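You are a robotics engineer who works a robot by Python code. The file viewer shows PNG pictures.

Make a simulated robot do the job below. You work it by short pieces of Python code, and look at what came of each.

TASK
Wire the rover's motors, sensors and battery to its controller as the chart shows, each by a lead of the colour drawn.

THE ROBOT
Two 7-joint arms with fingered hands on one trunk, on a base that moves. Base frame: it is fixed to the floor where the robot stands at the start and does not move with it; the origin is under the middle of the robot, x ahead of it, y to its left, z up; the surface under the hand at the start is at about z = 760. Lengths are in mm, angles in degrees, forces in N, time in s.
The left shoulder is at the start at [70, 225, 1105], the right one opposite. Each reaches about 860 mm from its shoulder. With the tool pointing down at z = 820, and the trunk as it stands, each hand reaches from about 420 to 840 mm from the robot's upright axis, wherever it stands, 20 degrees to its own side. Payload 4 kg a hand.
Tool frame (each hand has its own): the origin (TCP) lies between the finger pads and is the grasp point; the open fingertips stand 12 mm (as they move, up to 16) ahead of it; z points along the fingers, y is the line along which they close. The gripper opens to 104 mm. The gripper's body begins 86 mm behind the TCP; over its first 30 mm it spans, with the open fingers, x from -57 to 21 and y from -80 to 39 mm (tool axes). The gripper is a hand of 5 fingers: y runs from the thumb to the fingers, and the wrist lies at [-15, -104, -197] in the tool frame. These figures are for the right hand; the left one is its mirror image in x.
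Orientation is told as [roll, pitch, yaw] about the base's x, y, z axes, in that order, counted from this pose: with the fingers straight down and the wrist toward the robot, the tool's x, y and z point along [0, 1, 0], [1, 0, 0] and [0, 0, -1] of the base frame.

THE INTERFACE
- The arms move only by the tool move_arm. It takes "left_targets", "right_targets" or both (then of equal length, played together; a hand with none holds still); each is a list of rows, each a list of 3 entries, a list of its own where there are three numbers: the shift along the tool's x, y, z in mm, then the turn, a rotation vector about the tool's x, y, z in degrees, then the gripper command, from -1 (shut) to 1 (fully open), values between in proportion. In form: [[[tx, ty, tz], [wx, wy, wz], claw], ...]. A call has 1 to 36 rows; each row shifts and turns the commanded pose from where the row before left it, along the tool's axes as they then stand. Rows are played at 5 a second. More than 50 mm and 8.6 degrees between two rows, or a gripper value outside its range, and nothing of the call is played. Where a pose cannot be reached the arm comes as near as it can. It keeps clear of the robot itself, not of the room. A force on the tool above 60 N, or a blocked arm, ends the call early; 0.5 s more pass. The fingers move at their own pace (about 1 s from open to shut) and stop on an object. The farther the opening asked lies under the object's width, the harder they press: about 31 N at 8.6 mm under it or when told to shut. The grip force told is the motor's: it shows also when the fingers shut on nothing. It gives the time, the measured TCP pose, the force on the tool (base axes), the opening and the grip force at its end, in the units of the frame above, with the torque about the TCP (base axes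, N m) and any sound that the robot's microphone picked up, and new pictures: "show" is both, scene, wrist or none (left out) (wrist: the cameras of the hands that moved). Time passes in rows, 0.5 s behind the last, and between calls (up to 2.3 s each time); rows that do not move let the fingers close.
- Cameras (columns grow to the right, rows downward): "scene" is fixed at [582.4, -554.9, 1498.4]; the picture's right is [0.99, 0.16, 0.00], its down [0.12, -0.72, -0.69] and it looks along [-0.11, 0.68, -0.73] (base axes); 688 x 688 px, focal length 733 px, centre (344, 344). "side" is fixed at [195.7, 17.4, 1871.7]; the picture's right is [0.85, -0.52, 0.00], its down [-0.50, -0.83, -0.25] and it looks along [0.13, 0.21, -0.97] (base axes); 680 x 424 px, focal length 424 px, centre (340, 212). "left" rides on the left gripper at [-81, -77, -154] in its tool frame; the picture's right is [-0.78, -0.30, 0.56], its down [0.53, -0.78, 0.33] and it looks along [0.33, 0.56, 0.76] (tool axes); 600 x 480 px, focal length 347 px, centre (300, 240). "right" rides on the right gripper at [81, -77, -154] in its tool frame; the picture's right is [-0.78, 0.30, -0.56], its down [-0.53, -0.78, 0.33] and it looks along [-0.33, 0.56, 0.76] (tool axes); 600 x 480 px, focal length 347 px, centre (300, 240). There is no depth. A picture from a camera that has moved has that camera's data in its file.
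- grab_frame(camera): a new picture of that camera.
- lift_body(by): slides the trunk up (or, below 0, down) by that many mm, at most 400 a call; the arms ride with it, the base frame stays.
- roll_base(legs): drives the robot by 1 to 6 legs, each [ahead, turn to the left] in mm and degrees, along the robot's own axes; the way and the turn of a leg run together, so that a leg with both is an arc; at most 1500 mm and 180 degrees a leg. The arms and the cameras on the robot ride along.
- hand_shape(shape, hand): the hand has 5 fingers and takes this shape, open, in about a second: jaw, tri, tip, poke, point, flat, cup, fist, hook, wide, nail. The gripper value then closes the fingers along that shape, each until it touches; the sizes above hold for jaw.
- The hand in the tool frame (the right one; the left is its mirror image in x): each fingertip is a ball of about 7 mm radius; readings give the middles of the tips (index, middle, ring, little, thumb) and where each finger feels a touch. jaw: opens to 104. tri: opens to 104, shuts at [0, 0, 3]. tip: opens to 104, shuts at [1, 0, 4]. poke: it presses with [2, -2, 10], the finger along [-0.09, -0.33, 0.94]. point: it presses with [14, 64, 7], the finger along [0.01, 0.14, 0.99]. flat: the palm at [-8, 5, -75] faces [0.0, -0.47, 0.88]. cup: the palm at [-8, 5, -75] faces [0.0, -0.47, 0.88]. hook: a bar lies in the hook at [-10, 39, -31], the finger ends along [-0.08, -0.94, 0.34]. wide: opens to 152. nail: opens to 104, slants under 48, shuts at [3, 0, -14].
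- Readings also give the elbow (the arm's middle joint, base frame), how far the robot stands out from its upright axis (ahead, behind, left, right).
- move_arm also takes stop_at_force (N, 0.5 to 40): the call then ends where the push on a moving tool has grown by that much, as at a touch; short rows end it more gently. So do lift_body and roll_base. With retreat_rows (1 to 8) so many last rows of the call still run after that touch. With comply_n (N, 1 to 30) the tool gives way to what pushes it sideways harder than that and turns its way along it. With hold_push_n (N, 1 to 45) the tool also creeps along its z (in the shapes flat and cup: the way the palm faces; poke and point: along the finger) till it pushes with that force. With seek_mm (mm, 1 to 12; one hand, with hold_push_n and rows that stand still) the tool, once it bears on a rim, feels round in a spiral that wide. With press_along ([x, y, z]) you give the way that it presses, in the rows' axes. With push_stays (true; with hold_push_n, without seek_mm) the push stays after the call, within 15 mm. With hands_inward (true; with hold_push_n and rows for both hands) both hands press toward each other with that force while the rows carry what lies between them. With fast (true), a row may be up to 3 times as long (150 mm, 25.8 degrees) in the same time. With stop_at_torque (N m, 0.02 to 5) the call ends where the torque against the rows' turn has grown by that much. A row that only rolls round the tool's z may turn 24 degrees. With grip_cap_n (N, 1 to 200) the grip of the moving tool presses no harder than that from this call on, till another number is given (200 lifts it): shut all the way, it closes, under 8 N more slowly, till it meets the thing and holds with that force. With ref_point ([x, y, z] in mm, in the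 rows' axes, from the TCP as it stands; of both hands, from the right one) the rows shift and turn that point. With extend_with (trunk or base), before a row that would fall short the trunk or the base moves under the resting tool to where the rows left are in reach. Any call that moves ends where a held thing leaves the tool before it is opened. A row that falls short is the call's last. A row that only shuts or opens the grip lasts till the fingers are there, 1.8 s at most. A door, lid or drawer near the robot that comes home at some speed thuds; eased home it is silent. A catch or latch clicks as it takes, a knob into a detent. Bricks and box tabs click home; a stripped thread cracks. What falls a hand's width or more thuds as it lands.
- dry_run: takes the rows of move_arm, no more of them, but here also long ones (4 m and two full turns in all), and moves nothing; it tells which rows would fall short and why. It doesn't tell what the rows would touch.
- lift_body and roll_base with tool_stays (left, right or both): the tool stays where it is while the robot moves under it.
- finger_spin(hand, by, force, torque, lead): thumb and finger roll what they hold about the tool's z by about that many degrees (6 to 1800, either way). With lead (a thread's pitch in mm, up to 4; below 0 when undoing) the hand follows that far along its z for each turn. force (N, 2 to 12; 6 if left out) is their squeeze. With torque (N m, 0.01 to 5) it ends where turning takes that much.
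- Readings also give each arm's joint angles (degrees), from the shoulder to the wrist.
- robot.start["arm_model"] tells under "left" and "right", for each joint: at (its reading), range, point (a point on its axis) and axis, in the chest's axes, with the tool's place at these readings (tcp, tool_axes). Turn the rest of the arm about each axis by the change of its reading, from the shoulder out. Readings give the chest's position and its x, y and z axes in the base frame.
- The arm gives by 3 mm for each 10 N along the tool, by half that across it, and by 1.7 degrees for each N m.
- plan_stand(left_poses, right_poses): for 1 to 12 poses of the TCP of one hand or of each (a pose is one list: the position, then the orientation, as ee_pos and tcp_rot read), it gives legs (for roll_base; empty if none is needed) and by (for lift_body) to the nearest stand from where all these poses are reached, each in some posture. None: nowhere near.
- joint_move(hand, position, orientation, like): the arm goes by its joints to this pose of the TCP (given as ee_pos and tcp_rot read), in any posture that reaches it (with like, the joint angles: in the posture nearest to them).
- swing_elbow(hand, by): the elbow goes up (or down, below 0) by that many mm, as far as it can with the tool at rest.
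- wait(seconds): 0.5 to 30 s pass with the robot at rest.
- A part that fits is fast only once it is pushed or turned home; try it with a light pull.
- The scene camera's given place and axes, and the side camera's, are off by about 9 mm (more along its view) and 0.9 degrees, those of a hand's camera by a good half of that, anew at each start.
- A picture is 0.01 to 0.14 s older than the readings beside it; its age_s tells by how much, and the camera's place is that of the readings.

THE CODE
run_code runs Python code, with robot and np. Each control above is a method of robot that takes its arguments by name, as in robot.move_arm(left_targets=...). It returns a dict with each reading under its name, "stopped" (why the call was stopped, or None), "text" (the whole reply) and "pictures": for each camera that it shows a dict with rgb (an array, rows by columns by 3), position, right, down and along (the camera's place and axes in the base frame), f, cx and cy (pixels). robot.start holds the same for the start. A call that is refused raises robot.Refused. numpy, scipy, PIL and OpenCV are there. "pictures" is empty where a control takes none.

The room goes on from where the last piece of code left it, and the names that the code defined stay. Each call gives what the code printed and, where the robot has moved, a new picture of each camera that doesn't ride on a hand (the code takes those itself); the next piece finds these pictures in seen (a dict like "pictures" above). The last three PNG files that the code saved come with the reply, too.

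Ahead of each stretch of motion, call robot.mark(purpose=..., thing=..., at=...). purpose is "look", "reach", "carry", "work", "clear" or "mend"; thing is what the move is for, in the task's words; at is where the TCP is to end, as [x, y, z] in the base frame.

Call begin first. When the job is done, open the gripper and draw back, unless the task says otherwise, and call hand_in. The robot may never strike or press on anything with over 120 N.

Request:
begin()

```text
The code runs in /workdir/runs/start0.
t: 0.0
left_ee_pos: [401.0, 469.3, 1046.8]
left_tcp_rot: [0.0, 0.0, 0.0]
left_ft_force: [0.1, -0.6, -0.3]
left_torque: [0.0, 0.03, -0.03]
left_finger_gap: 103.6
left_finger_force: 0.0
left_shape: jaw
left_fingertips: [[-5.6, 57.5, 3.2], [11.3, 58.4, 4.1], [28.3, 60.2, -0.3], [41.7, 57.4, -19.0], [-0.3, -59.2, 1.6]]
left_joint angles: [8.3, 70.7, 37.2, 116.6, 77.8, -103.6, 14.5]
left_elbow: [98.8, 542.5, 1011.9]
right_ee_pos: [502.5, 75.7, 1089.1]
right_tcp_rot: [0.0, 0.0, 0.0]
right_ft_force: [-0.3, 1.2, 0.8]
right_torque: [0.0, 0.01, 0.0]
right_finger_gap: 103.7
right_finger_force: 0.0
right_shape: jaw
right_fingertips: [[5.5, 58.5, 3.2], [-11.1, 58.7, 4.4], [-28.1, 58.7, 0.2], [-43.0, 56.6, -19.2], [-0.2, -59.1, 1.8]]
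right_joint angles: [111.0, 6.5, -81.2, 92.4, -105.7, 97.4, -96.3]
right_elbow: [375.6, -243.4, 1226.8]
trunk travel left (down, up): [-600.0, 340.0]
robot x, y, heading: [2.6, -0.6, -0.0]
stands out: [579.0, 270.0, 609.0, 308.0]
chest position: [-0.3, 0.7, 1104.1]
chest axes: [[1.0, 0.0, -0.0002], [0.0, 1.0, -0.0002], [0.0002, 0.0002, 1.0]]
at 0 s; pictures: scene, side
```

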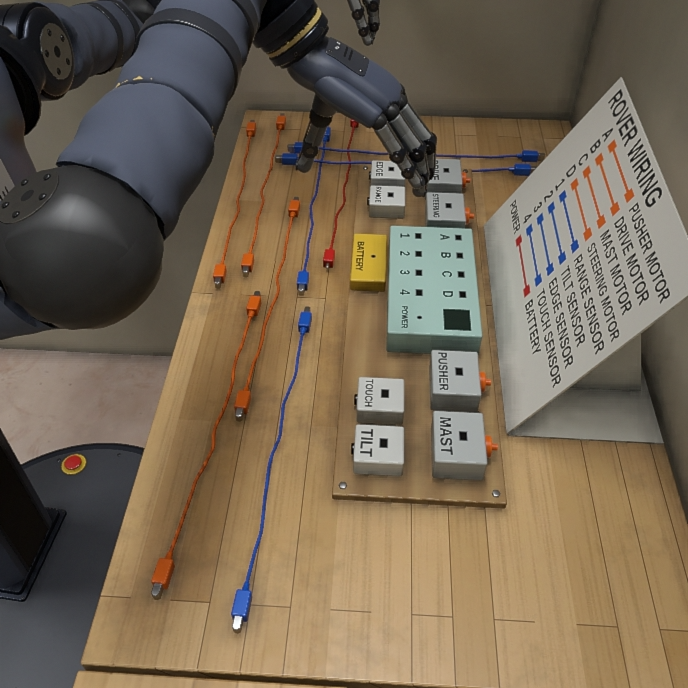

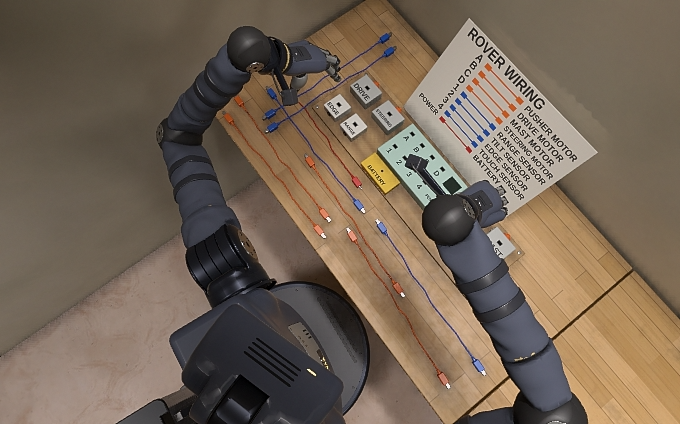

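```python
import numpy as np, cv2, json
from PIL import Image
print(robot.start.keys())
print({k:v for k,v in robot.start.items() if k not in ('pictures','text')})
P0={}
for c in ['scene','side','left','right']:
    r=robot.grab_frame(camera=c)
    p=r['pictures'][c]
    P0[c]=p
    print(c,{k:v for k,v in p.items() if k!='rgb'})
    Image.fromarray(p['rgb']).save(f'p0_{c}.png')
def big(p,name,box=None,s=2):
    im=Image.fromarray(p['rgb'])
    if box: im=im.crop(box)
    im=im.resize((int(im.width*s),int(im.height*s)),Image.LANCZOS); im.save(name)
big(P0['scene'],'a.png',s=2)
big(P0['left'],'b.png',s=2)
big(P0['right'],'c.png',s=2)
```

```text
dict_keys(['stopped', 'text', 't', 'left_ee_pos', 'left_tcp_rot', 'left_ft_force', 'left_torque', 'left_finger_gap', 'left_finger_force', 'left_shape', 'left_fingertips', 'left_joint angles', 'left_elbow', 'right_ee_pos', 'right_tcp_rot', 'right_ft_force', 'right_torque', 'right_finger_gap', 'right_finger_force', 'right_shape', 'right_fingertips', 'right_joint angles', 'right_elbow', 'trunk travel left (down, up)', 'robot x, y, heading', 'stands out', 'chest position', 'chest axes', 'pictures', 'arm_model'])
{'stopped': None, 't': 0.0, 'left_ee_pos': [401.0, 469.3, 1046.8], 'left_tcp_rot': [0.0, 0.0, 0.0], 'left_ft_force': [0.1, -0.6, -0.3], 'left_torque': [0.0, 0.03, -0.03], 'left_finger_gap': 103.6, 'left_finger_force': 0.0, 'left_shape': 'jaw', 'left_fingertips': [[-5.6, 57.5, 3.2], [11.3, 58.4, 4.1], [28.3, 60.2, -0.3], [41.7, 57.4, -19.0], [-0.3, -59.2, 1.6]], 'left_joint angles': [8.3, 70.7, 37.2, 116.6, 77.8, -103.6, 14.5], 'left_elbow': [98.8, 542.5, 1011.9], 'right_ee_pos': [502.5, 75.7, 1089.1], 'right_tcp_rot': [0.0, 0.0, 0.0], 'right_ft_force': [-0.3, 1.2, 0.8], 'right_torque': [0.0, 0.01, 0.0], 'right_finger_gap': 103.7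, 'right_finger_force': 0.0, 'right_shape': 'jaw', 'right_fingertips': [[5.5, 58.5, 3.2], [-11.1, 58.7, 4.4], [-28.1, 58.7, 0.2], [-43.0, 56.6, -19.2], [-0.2, -59.1, 1.8]], 'right_joint angles': [111.0, 6.5, -81.2, 92.4, -105.7, 97.4, -96.3], 'right_elbow': [375.6, -243.4, 1226.8], 'trunk travel left (down, up)': [-600.0, 340.0], 'robot x, y, heading': [2.6, -0.6, -0.0], 'stands out': [579.0, 270.0, 609.0, 308.0], 'chest position': [-0.3, 0.7, 1104.1], 'chest axes': [[1.0, 0.0, -0.0002], [0.0, 1.0, -0.0002], [0.0002, 0.0002, 1.0]], 'arm_model': {'left': {'at': [8.26, 70.74, 37.24, 116.58, 77.81, -103.59, 14.54], 'range': [[-66.0, 170.0], [-23.0, 147.0], [-147.0, 147.0], [2.0, 144.0], [-164.0, 164.0], [-115.0, 115.0], [-172.0, 172.0]], 'point': [[69.8, 154.8, 0.1], [69.8, 224.8, 0.1], [74.5, 318.2, -32.2], [99.6, 540.3, -93.9], [167.3, 534.8, -18.9], [295.8, 483.3, 140.1], [328.9, 483.3, 96.2]], 'axis': [[0.0, -1.0, -0.0002], [0.9896, 0.0, 0.1439], [-0.0474, -0.9441, 0.3261], [0.707, -0.2624, -0.6567], [-0.6098, 0.2441, -0.754], [-0.2008, -0.9679, -0.1509], [-0.6019, 0.0004, 0.7986]], 'slides': [False, False, False, False, False, False, False], 'tcp': [400.3, 468.2, -57.1], 'tool_axes': [[0.0004, 1.0, -0.0002], [1.0, -0.0004, 0.0001], [0.0001, -0.0002, -1.0]]}, 'right': {'at': [111.05, 6.5, -81.18, 92.44, -105.66, 97.37, -96.29], 'range': [[-66.0, 170.0], [-23.0, 147.0], [-147.0, 147.0], [2.0, 144.0], [-164.0, 164.0], [-115.0, 115.0], [-172.0, 172.0]], 'point': [[69.8, -155.2, 0.0], [69.8, -225.2, 0.0], [161.6, -236.5, 35.4], [376.8, -243.0, 121.5], [396.4, -146.6, 145.4], [398.4, 61.2, 180.9], [431.5, 61.2, 137.0]], 'axis': [[0.0, -1.0, -0.0002], [0.3593, 0.0002, -0.9332], [0.9272, -0.1132, 0.3569], [-0.3712, -0.1525, 0.9159], [0.0098, 0.9857, 0.1681], [-0.7939, 0.1099,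 -0.5981], [0.6017, 0.0, -0.7987]], 'slides': [False, False, False, False, False, False, False], 'tcp': [502.9, 76.2, -16.4], 'tool_axes': [[0.0003, 1.0, 0.0002], [1.0, -0.0003, -0.0001], [-0.0001, 0.0002, -1.0]]}}}
scene {'position': array([ 582.4, -554.9, 1498.4]), 'right': array([0.9872, 0.1598, 0.    ]), 'down': array([ 0.1161, -0.7176, -0.6867]), 'along': array([-0.1097,  0.6779, -0.7269]), 'f': 733.2, 'cx': 344.0, 'cy': 344.0, 'age_s': 0.115}
side {'position': array([ 195.7,   17.4, 1871.7]), 'right': array([ 0.8539, -0.5204,  0.    ]), 'down': array([-0.5044, -0.8276, -0.2462]), 'along': array([ 0.1281,  0.2102, -0.9692]), 'f': 424.2, 'cx': 340.0, 'cy': 212.0, 'age_s': 0.084}
left {'position': array([ 323.3,  388. , 1201. ]), 'right': array([-0.2966, -0.7765, -0.556 ]), 'down': array([-0.7766,  0.535 , -0.3327]), 'along': array([ 0.5558,  0.3331, -0.7617]), 'f': 346.8, 'cx': 300.0, 'cy': 240.0, 'age_s': 0.095}
right {'position': array([ 426.8,  158.5, 1244.1]), 'right': array([ 0.2965, -0.777 ,  0.5554]), 'down': array([-0.7772, -0.5342, -0.3324]), 'along': array([ 0.555 , -0.3331, -0.7623]), 'f': 346.8, 'cx': 300.0, 'cy': 240.0, 'age_s': 0.114}
at 0 s; pictures: a.png, b.png, c.png
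```

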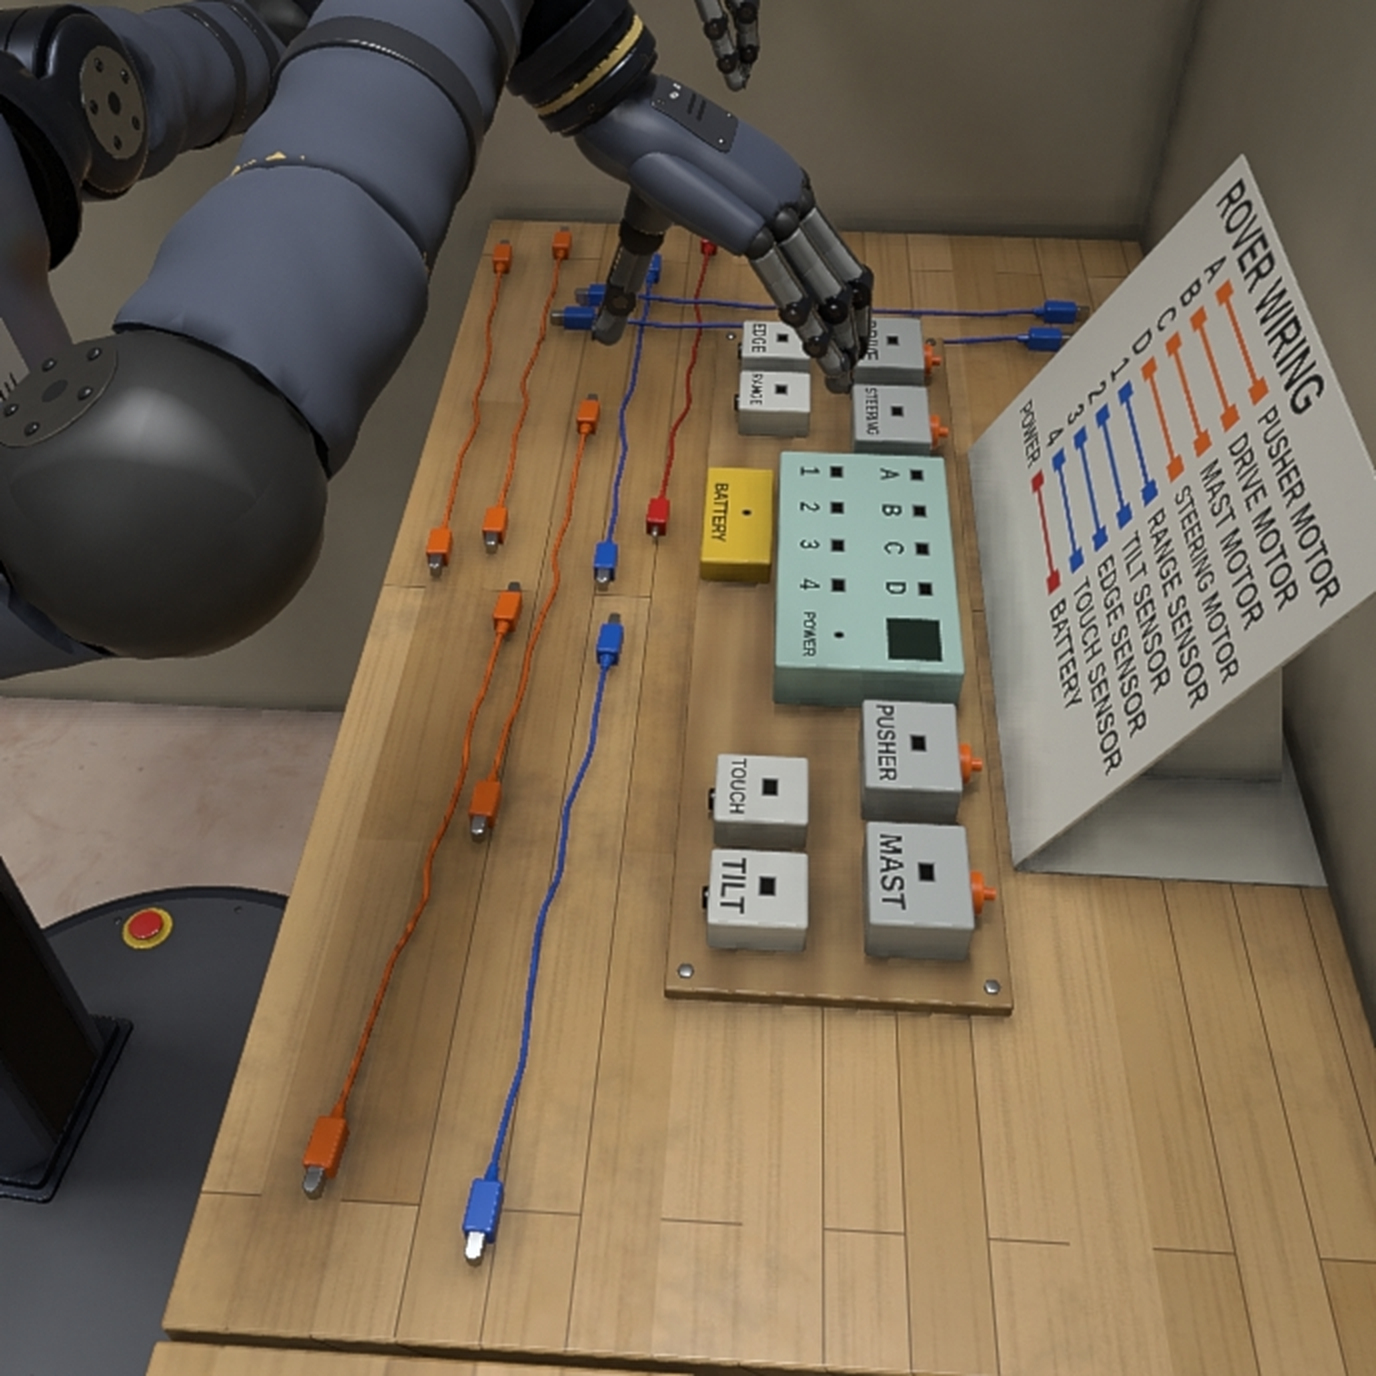

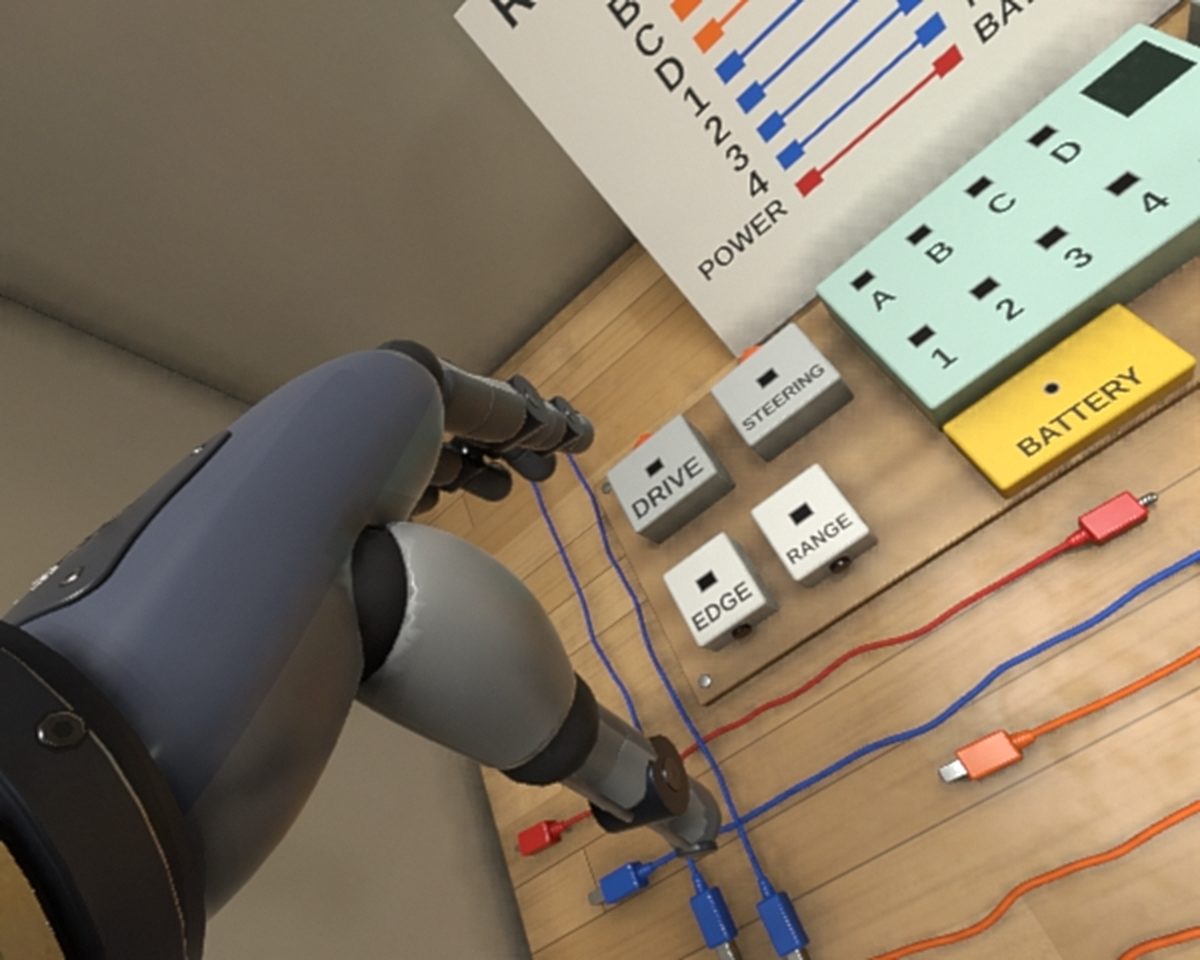

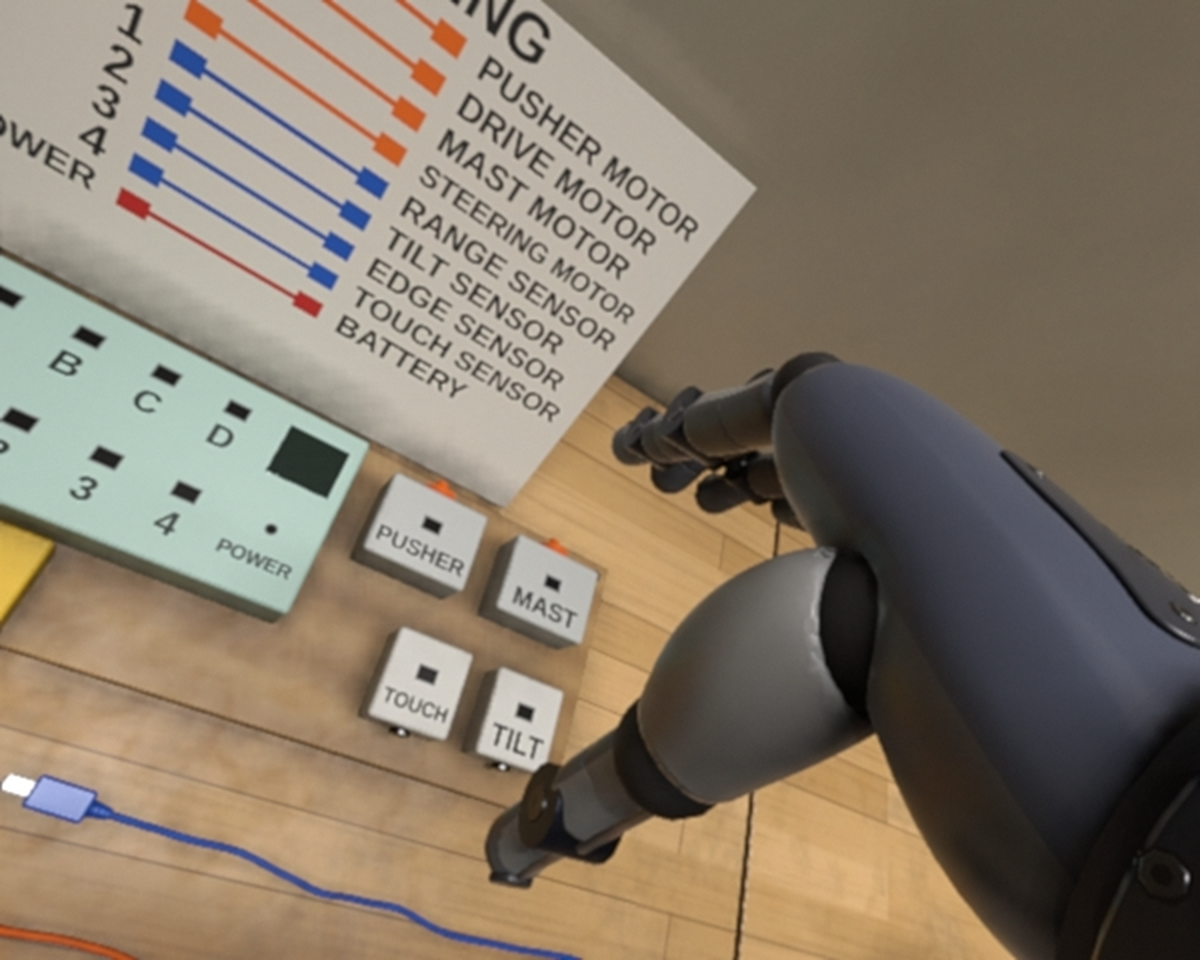

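```python
def avg(c,n=8):
    ims=[robot.grab_frame(camera=c)['pictures'][c] for i in range(n)]
    p=dict(ims[-1]); p['rgb']=np.mean([q['rgb'].astype(float) for q in ims],0).round().astype(np.uint8); return p
for c in P0: P0[c]=avg(c)
big(P0['scene'],'a.png',(130,530,290,650),8)
big(P0['scene'],'b.png',(330,200,510,370),7)
big(P0['left'],'c.png',(420,200,600,420),6)
```

```text
at 0 s; pictures: a.png, b.png, c.png
```

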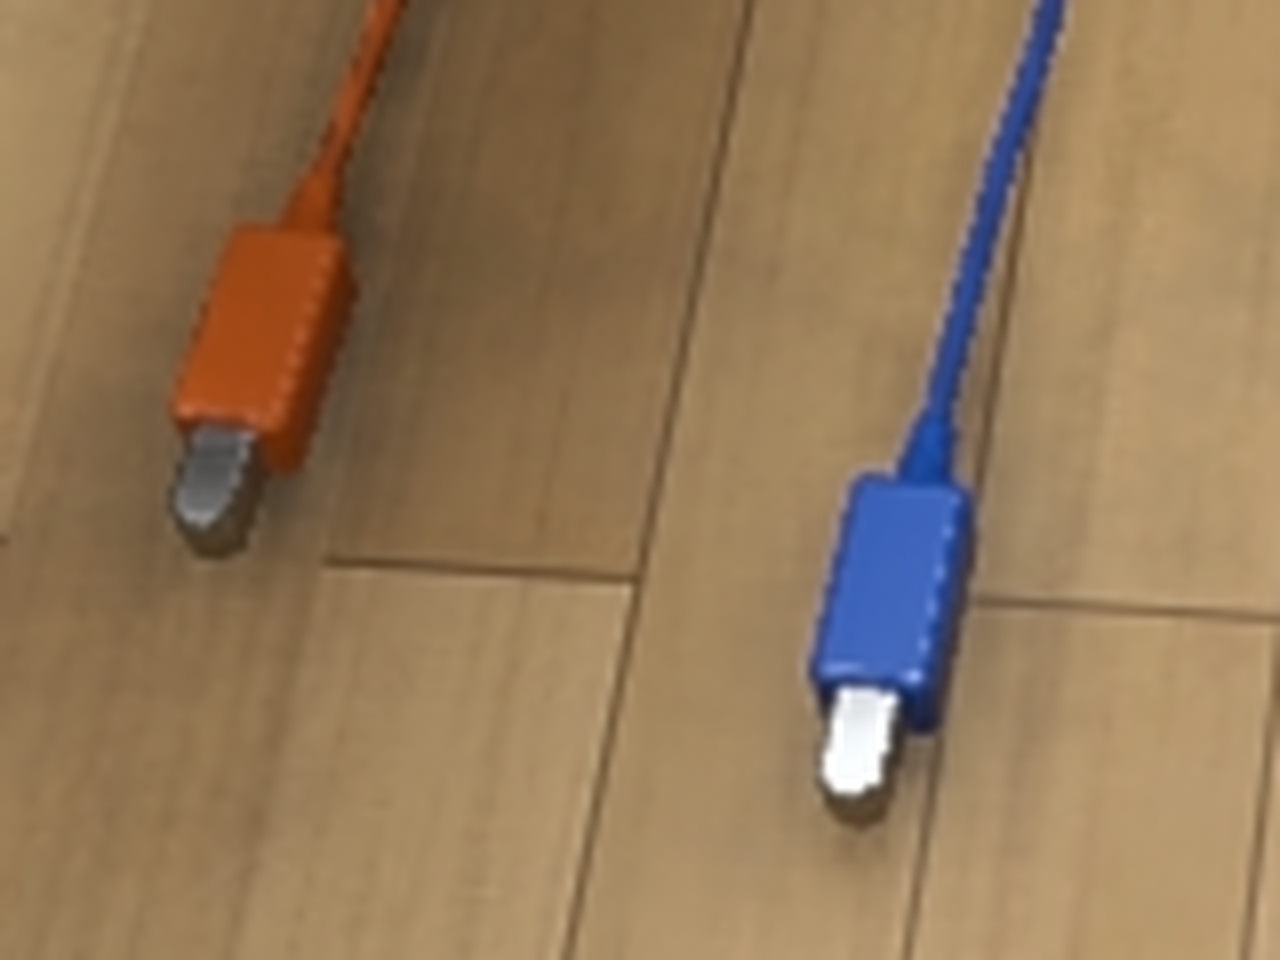

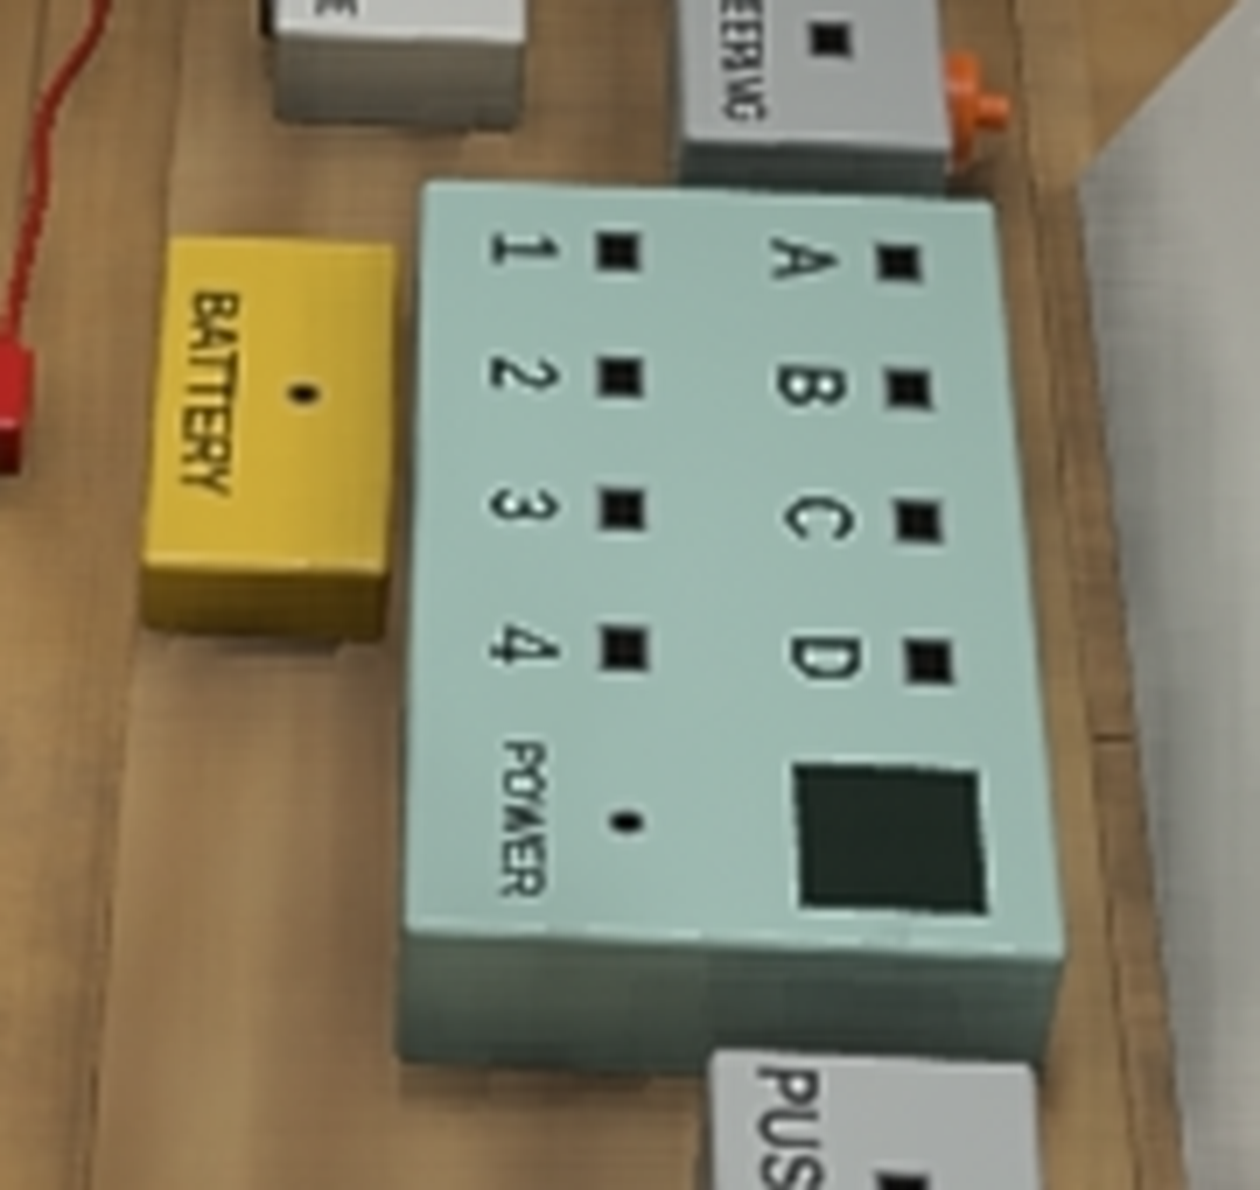

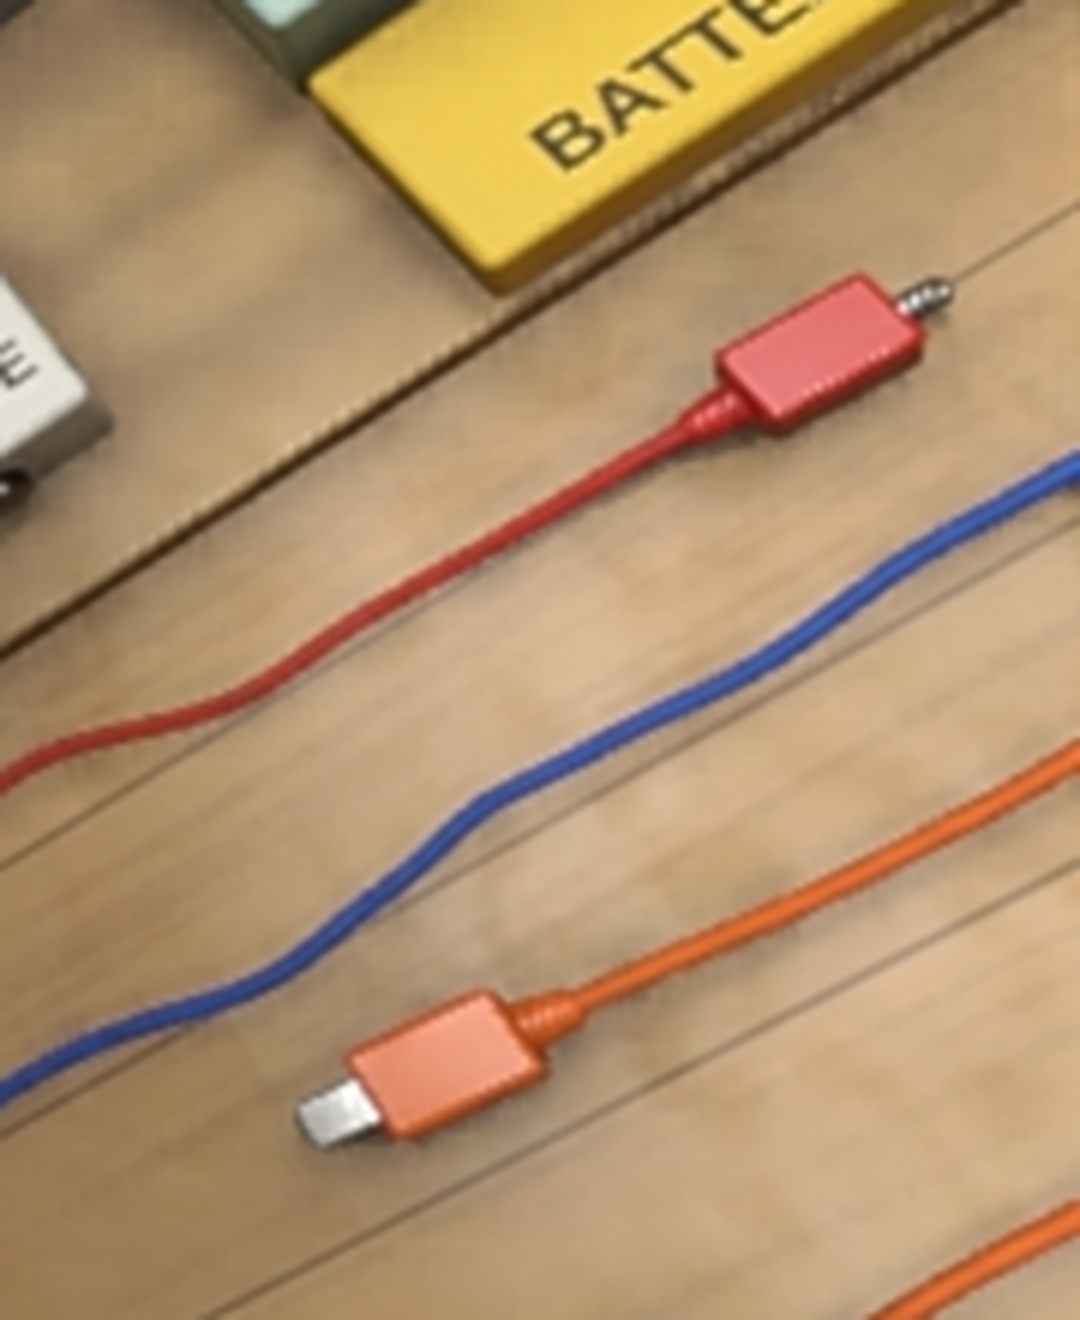

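```python
def ray(p,uv):
    d=p['along']+p['right']*(uv[0]-p['cx'])/p['f']+p['down']*(uv[1]-p['cy'])/p['f']
    return d/np.linalg.norm(d)
def onz(p,uv,z):
    d=ray(p,uv); return p['position']+d*(z-p['position'][2])/d[2]
def proj(p,X):
    X=np.atleast_2d(X)-p['position']; z=X@p['along']
    return np.stack([p['cx']+p['f']*(X@p['right'])/z,p['cy']+p['f']*(X@p['down'])/z],-1).squeeze()
def tri(obs):
    A=np.zeros((3,3));b=np.zeros(3)
    for p,uv in obs:
        d=ray(p,uv);M=np.eye(3)-np.outer(d,d);A+=M;b+=M@p['position']
    return np.linalg.solve(A,b)
def darkc(p,uv,r=7):
    g=cv2.cvtColor(p['rgb'],cv2.COLOR_RGB2GRAY).astype(float)
    u,v=uv
    x0,y0=int(round(u))-r,int(round(v))-r
    w=g[y0:y0+2*r+1,x0:x0+2*r+1]
    bg=np.percentile(w,80); lo=w.min()
    m=np.clip((bg-w)/(bg-lo),0,1)
    n,lab=cv2.connectedComponents((m>0.5).astype(np.uint8))
    ys,xs=np.nonzero(m>0.5); i=np.argmin((ys-r)**2+(xs-r)**2)
    k=cv2.dilate((lab==lab[ys[i],xs[i]]).astype(np.uint8),np.ones((3,3)))>0
    m=m*k
    Y,X=np.mgrid[:2*r+1,:2*r+1]
    return np.array([x0+(m*X).sum()/m.sum()+0.5,y0+(m*Y).sum()/m.sum()+0.5])
obs0={'scene':dict(A=(458,237),B=(459.5,255.5),C=(461,274),D=(462.5,294.5),s1=(418,236),s2=(418.5,254),s3=(419,273),s4=(419,292.5),POWER=(419.5,317),BATTERY=(373,256),PUSHER=(459,371.5),MAST=(463,436),TOUCH=(385,393.5),TILT=(383.5,443),STEERING=(448.5,205.5),DRIVE=(446,170),RANGE=(390.5,194.5),EDGE=(391,169)),
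'left':dict(A=(431,140),B=(459.5,117.5),C=(489.5,93),D=(521,68),s1=(460.5,168),s2=(492.5,144),s3=(525.5,118.5),s4=(561.5,92),BATTERY=(525.5,194),STEERING=(383.5,189),DRIVE=(327.5,233.5),RANGE=(400.5,256.5),EDGE=(353.5,290)),
'right':dict(B=(44,168.5),C=(83,187.5),D=(118.5,205),s2=(10,210),s3=(53,228.5),s4=(93,246),POWER=(135.5,264.5),PUSHER=(216,262),MAST=(276.5,291.5),TOUCH=(213.5,337),TILT=(262.5,356))}
O={}
for c in obs0:
    O[c]={k:darkc(P0[c],v,r=9 if c!='scene' else 7) for k,v in obs0[c].items()}
for k in O['scene']:
    o=[(P0[c],O[c][k]) for c in O if k in O[c]]
    X=tri(o); print(k,X.round(1),[ (proj(p,X)-uv).round(1) for p,uv in o])
big(P0['side'],'a.png',(200,10,540,400),4)
big(P0['scene'],'b.png',(200,100,560,330),4)
```

```text
A [615.9 335.3 810. ] [array([ 2.4, -1.7]), array([2.9, 1.7])]
B [620.7 294.7 809.8] [array([ 2.9, -2.1]), array([2.2, 1.6]), array([0.2, 1.6])]
C [625.  253.2 809.3] [array([ 3.1, -2. ]), array([2.4, 1.5]), array([0. , 1.4])]
D [629.3 211.5 808.9] [array([ 3.1, -1.8]), array([2.6, 1.4]), array([-0.1,  1.3])]
s1 [556.7 329.8 809.8] [array([ 2.8, -1.6]), array([3.6, 2.1])]
s2 [561.4 289.1 809.3] [array([ 3.3, -1.9]), array([3., 2.]), array([0.3, 1.4])]
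s3 [565.6 247.5 808.9] [array([ 3.3, -1.8]), array([3.2, 1.9]), array([0.1, 1.3])]
s4 [569.8 205.8 808.5] [array([ 3.4, -1.6]), array([3.4, 1.8]), array([-0.1,  1.2])]
POWER [573.2 156.4 807.1] [array([ 2.3, -0.8]), array([-0.7,  2.6])]
BATTERY [494.7 294.1 790.7] [array([ 3.3, -1.3]), array([4.6, 2.6])]
PUSHER [631.1  71.3 803.3] [array([ 2.3, -0.9]), array([-0.5,  2.1])]
MAST [641.  -28.6 803.3] [array([ 2.4, -0.8]), array([-0.4,  1.9])]
TOUCH [542.7  27.  794.8] [array([ 2.3, -0.5]), array([-0.5,  2.3])]
TILT [550.2 -48.  795.1] [array([ 2.4, -0.5]), array([-0.4,  2.1])]
STEERING [596.3 417.4 807.3] [array([ 2.3, -1.7]), array([2.8, 1.7])]
DRIVE [586.2 514.2 809. ] [array([ 2.1, -1.8]), array([2.7, 1.7])]
RANGE [502.5 443.1 799.6] [array([ 2.9, -1.6]), array([3.6, 2.5])]
EDGE [495.  515.4 801.1] [array([ 2.7, -1.8]), array([3.4, 2.5])]
at 0 s; pictures: a.png, b.png
```

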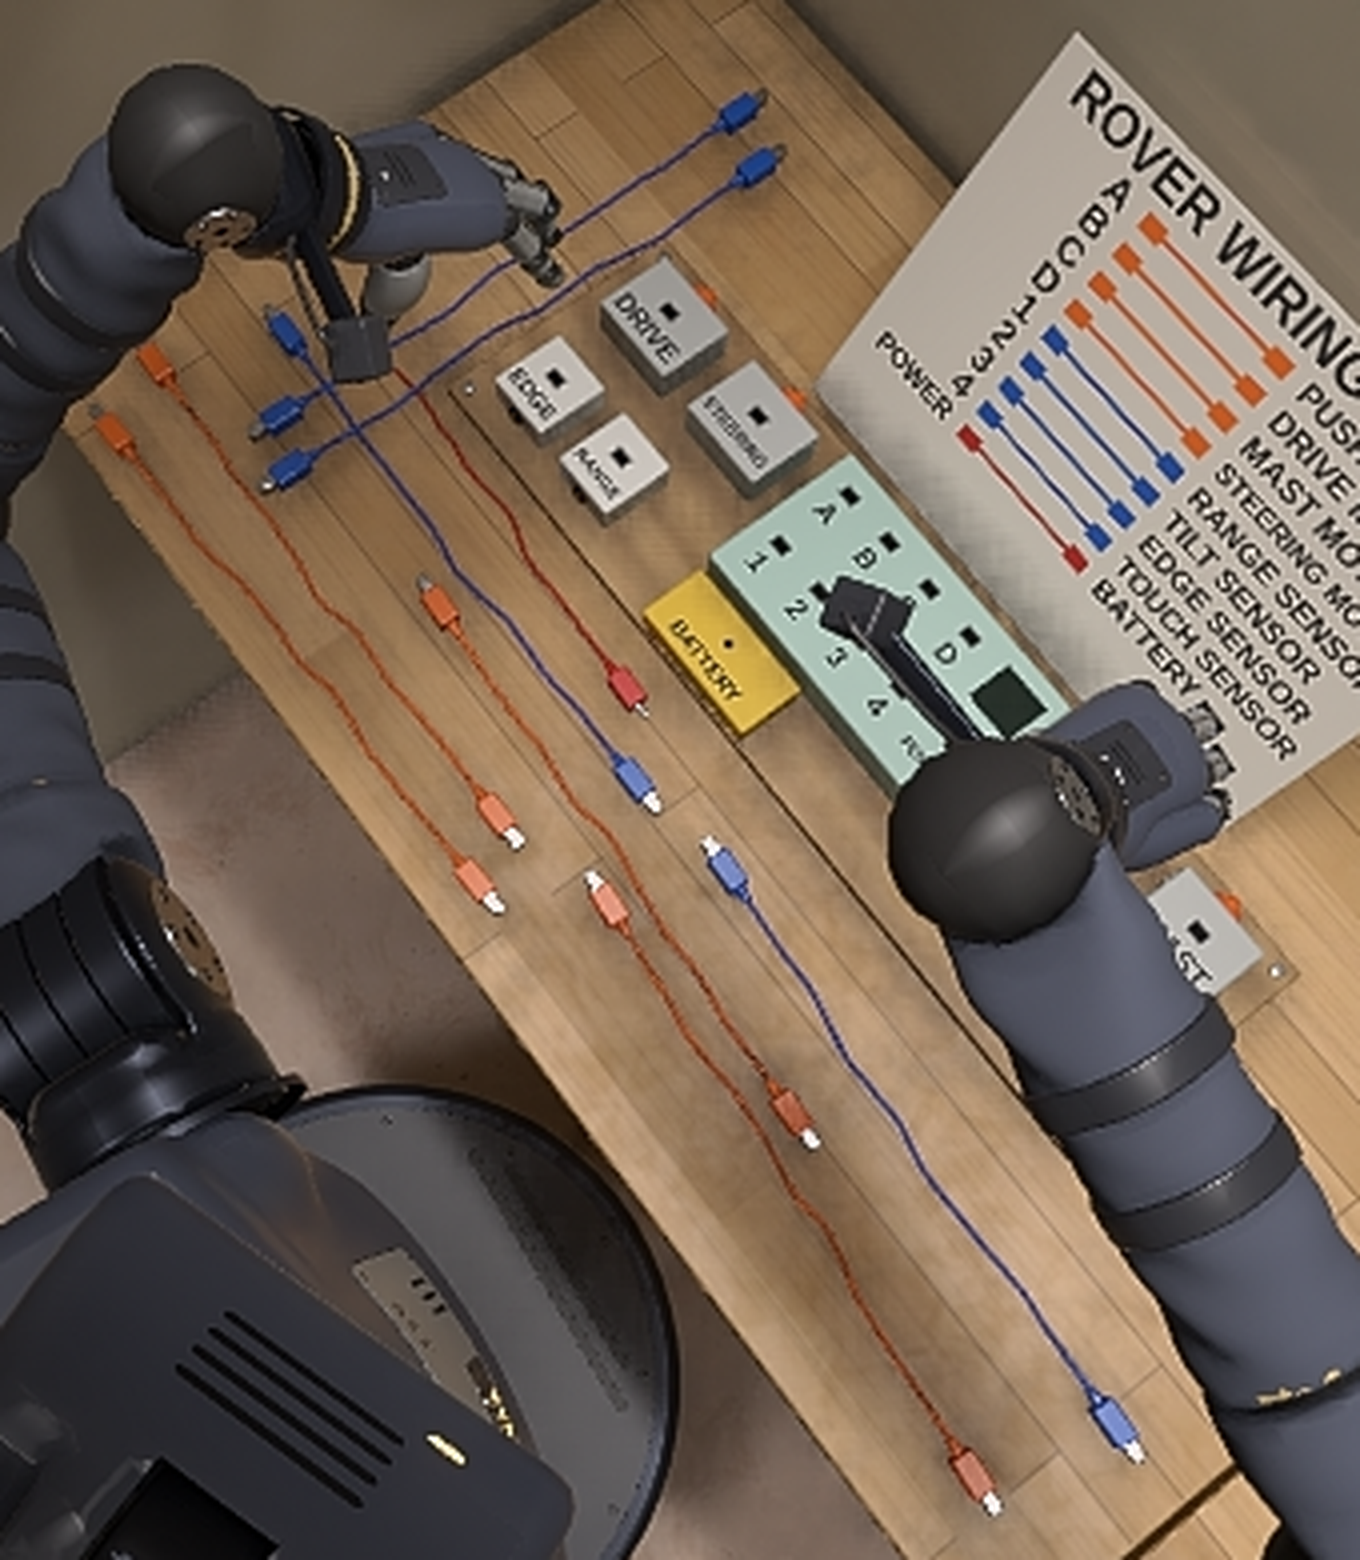

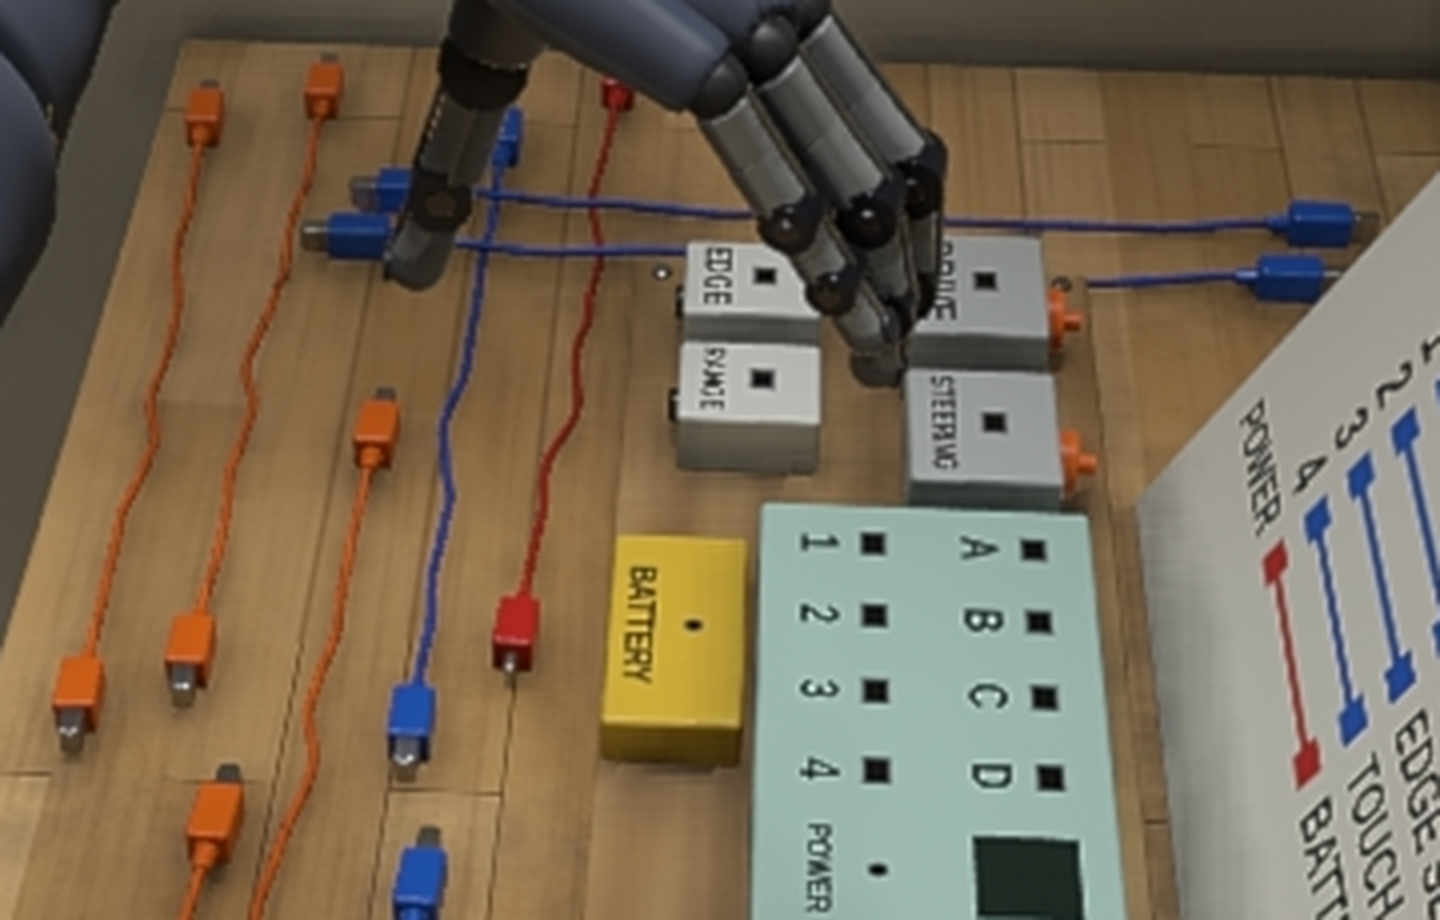

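```python
from scipy.optimize import least_squares
from scipy.spatial.transform import Rotation as Rot
sd=dict(A=(849,496),B=(889,541),C=(929,588),D=(969,636),s1=(780,545),BATTERY=(728,644),MAST=(1198,931),STEERING=(757,414),DRIVE=(669,311),RANGE=(620,457),EDGE=(555,377))
O['side']={k:darkc(P0['side'],(200+v[0]/4-0.5,10+v[1]/4-0.5),r=4) for k,v in sd.items()}
def adj(p,d):
    # d: dpos(3, cam axes), drot(3 deg, cam axes)
    B=np.stack([p['right'],p['down'],p['along']],1)
    u,_,vt=np.linalg.svd(B);B=u@vt
    q=dict(p); q['position']=p['position']+B@d[:3]
    B2=B@Rot.from_rotvec(np.radians(d[3:6])).as_matrix()
    q['right'],q['down'],q['along']=B2.T
    return q
names=list(O['scene'])
grp={k:('ctl' if k in('A','B','C','D','s1','s2','s3','s4','POWER') else 'mot' if k in('PUSHER','MAST','STEERING','DRIVE') else 'bat' if k=='BATTERY' else 'sen') for k in names}
gs=['ctl','mot','sen','bat']
cams=['scene','side','left','right']
def unpack(x):
    D={c:x[6*i:6*i+6] for i,c in enumerate(cams)}
    Z=dict(zip(gs,x[24:28]))
    X={k:np.r_[x[28+2*i:30+2*i],Z[grp[k]]] for i,k in enumerate(names)}
    return D,X
def res(x):
    D,X=unpack(x);r=[]
    for c in cams:
        q=adj(P0[c],D[c])
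        for k,uv in O[c].items(): r+=list((proj(q,X[k])-uv)/0.2)
        s=1 if c in('scene','side') else 0.55
        r+=list(D[c]/np.array([5,5,8,.55,.55,.55])/s)
    return np.array(r)
x0=np.r_[np.zeros(24),809,805,797,790,np.concatenate([onz(P0['scene'],O['scene'][k],800)[:2] for k in names])]
s=least_squares(res,x0,loss='soft_l1'); D,SK=unpack(s.x)
print(np.sqrt((s.fun**2).mean())); 
for c in cams: print(c,D[c].round(2))
for k in names: print(k,SK[k].round(1))
Q0={c:adj(P0[c],D[c]) for c in cams}
for c in cams: print(c,np.round([proj(Q0[c],SK[k])-uv for k,uv in O[c].items()],1).tolist())
```

```text
0.1878468690560351
scene [1.28 0.67 0.97 0.08 0.36 0.11]
side [-0.53 -2.04  0.91  0.13  0.04  0.03]
left [ 0.08  0.72 -4.91 -0.22 -0.08 -0.06]
right [ 0.29 -0.15  2.92 -0.07  0.08  0.15]
A [621.  336.3 807.5]
B [625.  294.4 807.5]
C [628.9 252.5 807.5]
D [632.9 210.5 807.5]
s1 [561.1 330.7 807.5]
s2 [565.1 288.7 807.5]
s3 [569.1 246.8 807.5]
s4 [573.  204.8 807.5]
POWER [577.7 155.8 807.5]
BATTERY [498.2 294.5 789.2]
PUSHER [635.1  70.7 803.5]
MAST [644.6 -29.  803.5]
TOUCH [546.7  27.  795.6]
TILT [553.8 -47.8 795.6]
STEERING [601.9 420.1 803.5]
DRIVE [592.5 519.8 803.5]
RANGE [506.8 446.4 795.6]
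EDGE [499.7 521.1 795.6]
scene [[-0.0, -0.0], [-0.0, -0.0], [0.0, 0.0], [-0.0, 0.0], [0.0, 0.0], [0.0, -0.1], [-0.0, -0.0], [0.0, 0.0], [0.0, 0.0], [-0.0, 0.0], [-0.0, -0.0], [0.0, -0.0], [-0.0, -0.0], [0.0, 0.0], [-0.0, 0.1], [-0.0, -0.0], [-0.0, 0.0], [0.0, -0.0]]
side [[0.0, 0.0], [-0.0, 0.0], [-0.0, -0.0], [-0.0, -0.0], [-0.0, -0.0], [-0.0, -0.0], [0.0, 0.0], [-0.0, 0.0], [0.0, 0.0], [0.0, -0.0], [0.0, 0.0]]
left [[-0.0, -0.0], [-0.0, -0.0], [-0.0, 0.0], [0.0, 0.0], [0.0, 0.0], [0.0, -0.0], [0.0, -0.0], [-0.0, 0.0], [0.0, -0.0], [-0.0, -0.0], [-0.0, -0.0], [-0.0, 0.0], [0.0, 0.0]]
right [[0.0, 0.0], [0.0, 0.0], [0.0, -0.0], [-0.0, -0.0], [0.0, -0.0], [-0.0, 0.0], [-0.0, 0.0], [0.0, -0.0], [-0.0, 0.0], [0.0, -0.0], [-0.0, 0.0]]
at 0 s; pictures: none, as the robot has not moved
```

```python
def ortho(p,xr,yr,z,s=4):
    # image: up = +x, right = -y
    xs=np.arange(xr[1],xr[0],-1/s)-0.5/s; ys=np.arange(yr[1],yr[0],-1/s)-0.5/s
    Xg,Yg=np.meshgrid(xs,ys,indexing='ij')
    uv=proj(p,np.stack([Xg.ravel(),Yg.ravel(),np.full(Xg.size,z)],1)).reshape(*Xg.shape,2).astype(np.float32)-0.5
    return cv2.remap(p['rgb'],uv[...,0],uv[...,1],cv2.INTER_CUBIC)
def grid(im,xr,yr,s,step=50):
    im=im.copy()
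    for x in range(int(np.ceil(xr[0]/step)*step),int(xr[1])+1,step):
        r=int((xr[1]-x)*s); cv2.line(im,(0,r),(12,r),(0,0,0),1); cv2.putText(im,str(x),(14,r+4),0,0.4,(0,0,0),1)
        for y in range(int(np.ceil(yr[0]/step)*step),int(yr[1])+1,step):
            c=int((yr[1]-y)*s); cv2.drawMarker(im,(c,r),(0,0,0),cv2.MARKER_CROSS,5,1)
    for y in range(int(np.ceil(yr[0]/step)*step),int(yr[1])+1,step):
        c=int((yr[1]-y)*s); cv2.line(im,(c,0),(c,10),(0,0,0),1); cv2.putText(im,str(y),(c-12,22),0,0.4,(0,0,0),1)
    return im
xr=(180,850);yr=(-350,800)
Image.fromarray(grid(ortho(Q0['scene'],xr,yr,768,1.4),xr,yr,1.4)).save('a.png')
Image.fromarray(grid(ortho(Q0['side'],xr,yr,768,1.4),xr,yr,1.4)).save('b.png')
xr=(300,480);yr=(200,500)
Image.fromarray(grid(ortho(Q0['left'],xr,yr,773,5),xr,yr,5,20)).save('c.png')
```

```text
at 0 s; pictures: a.png, b.png, c.png
```

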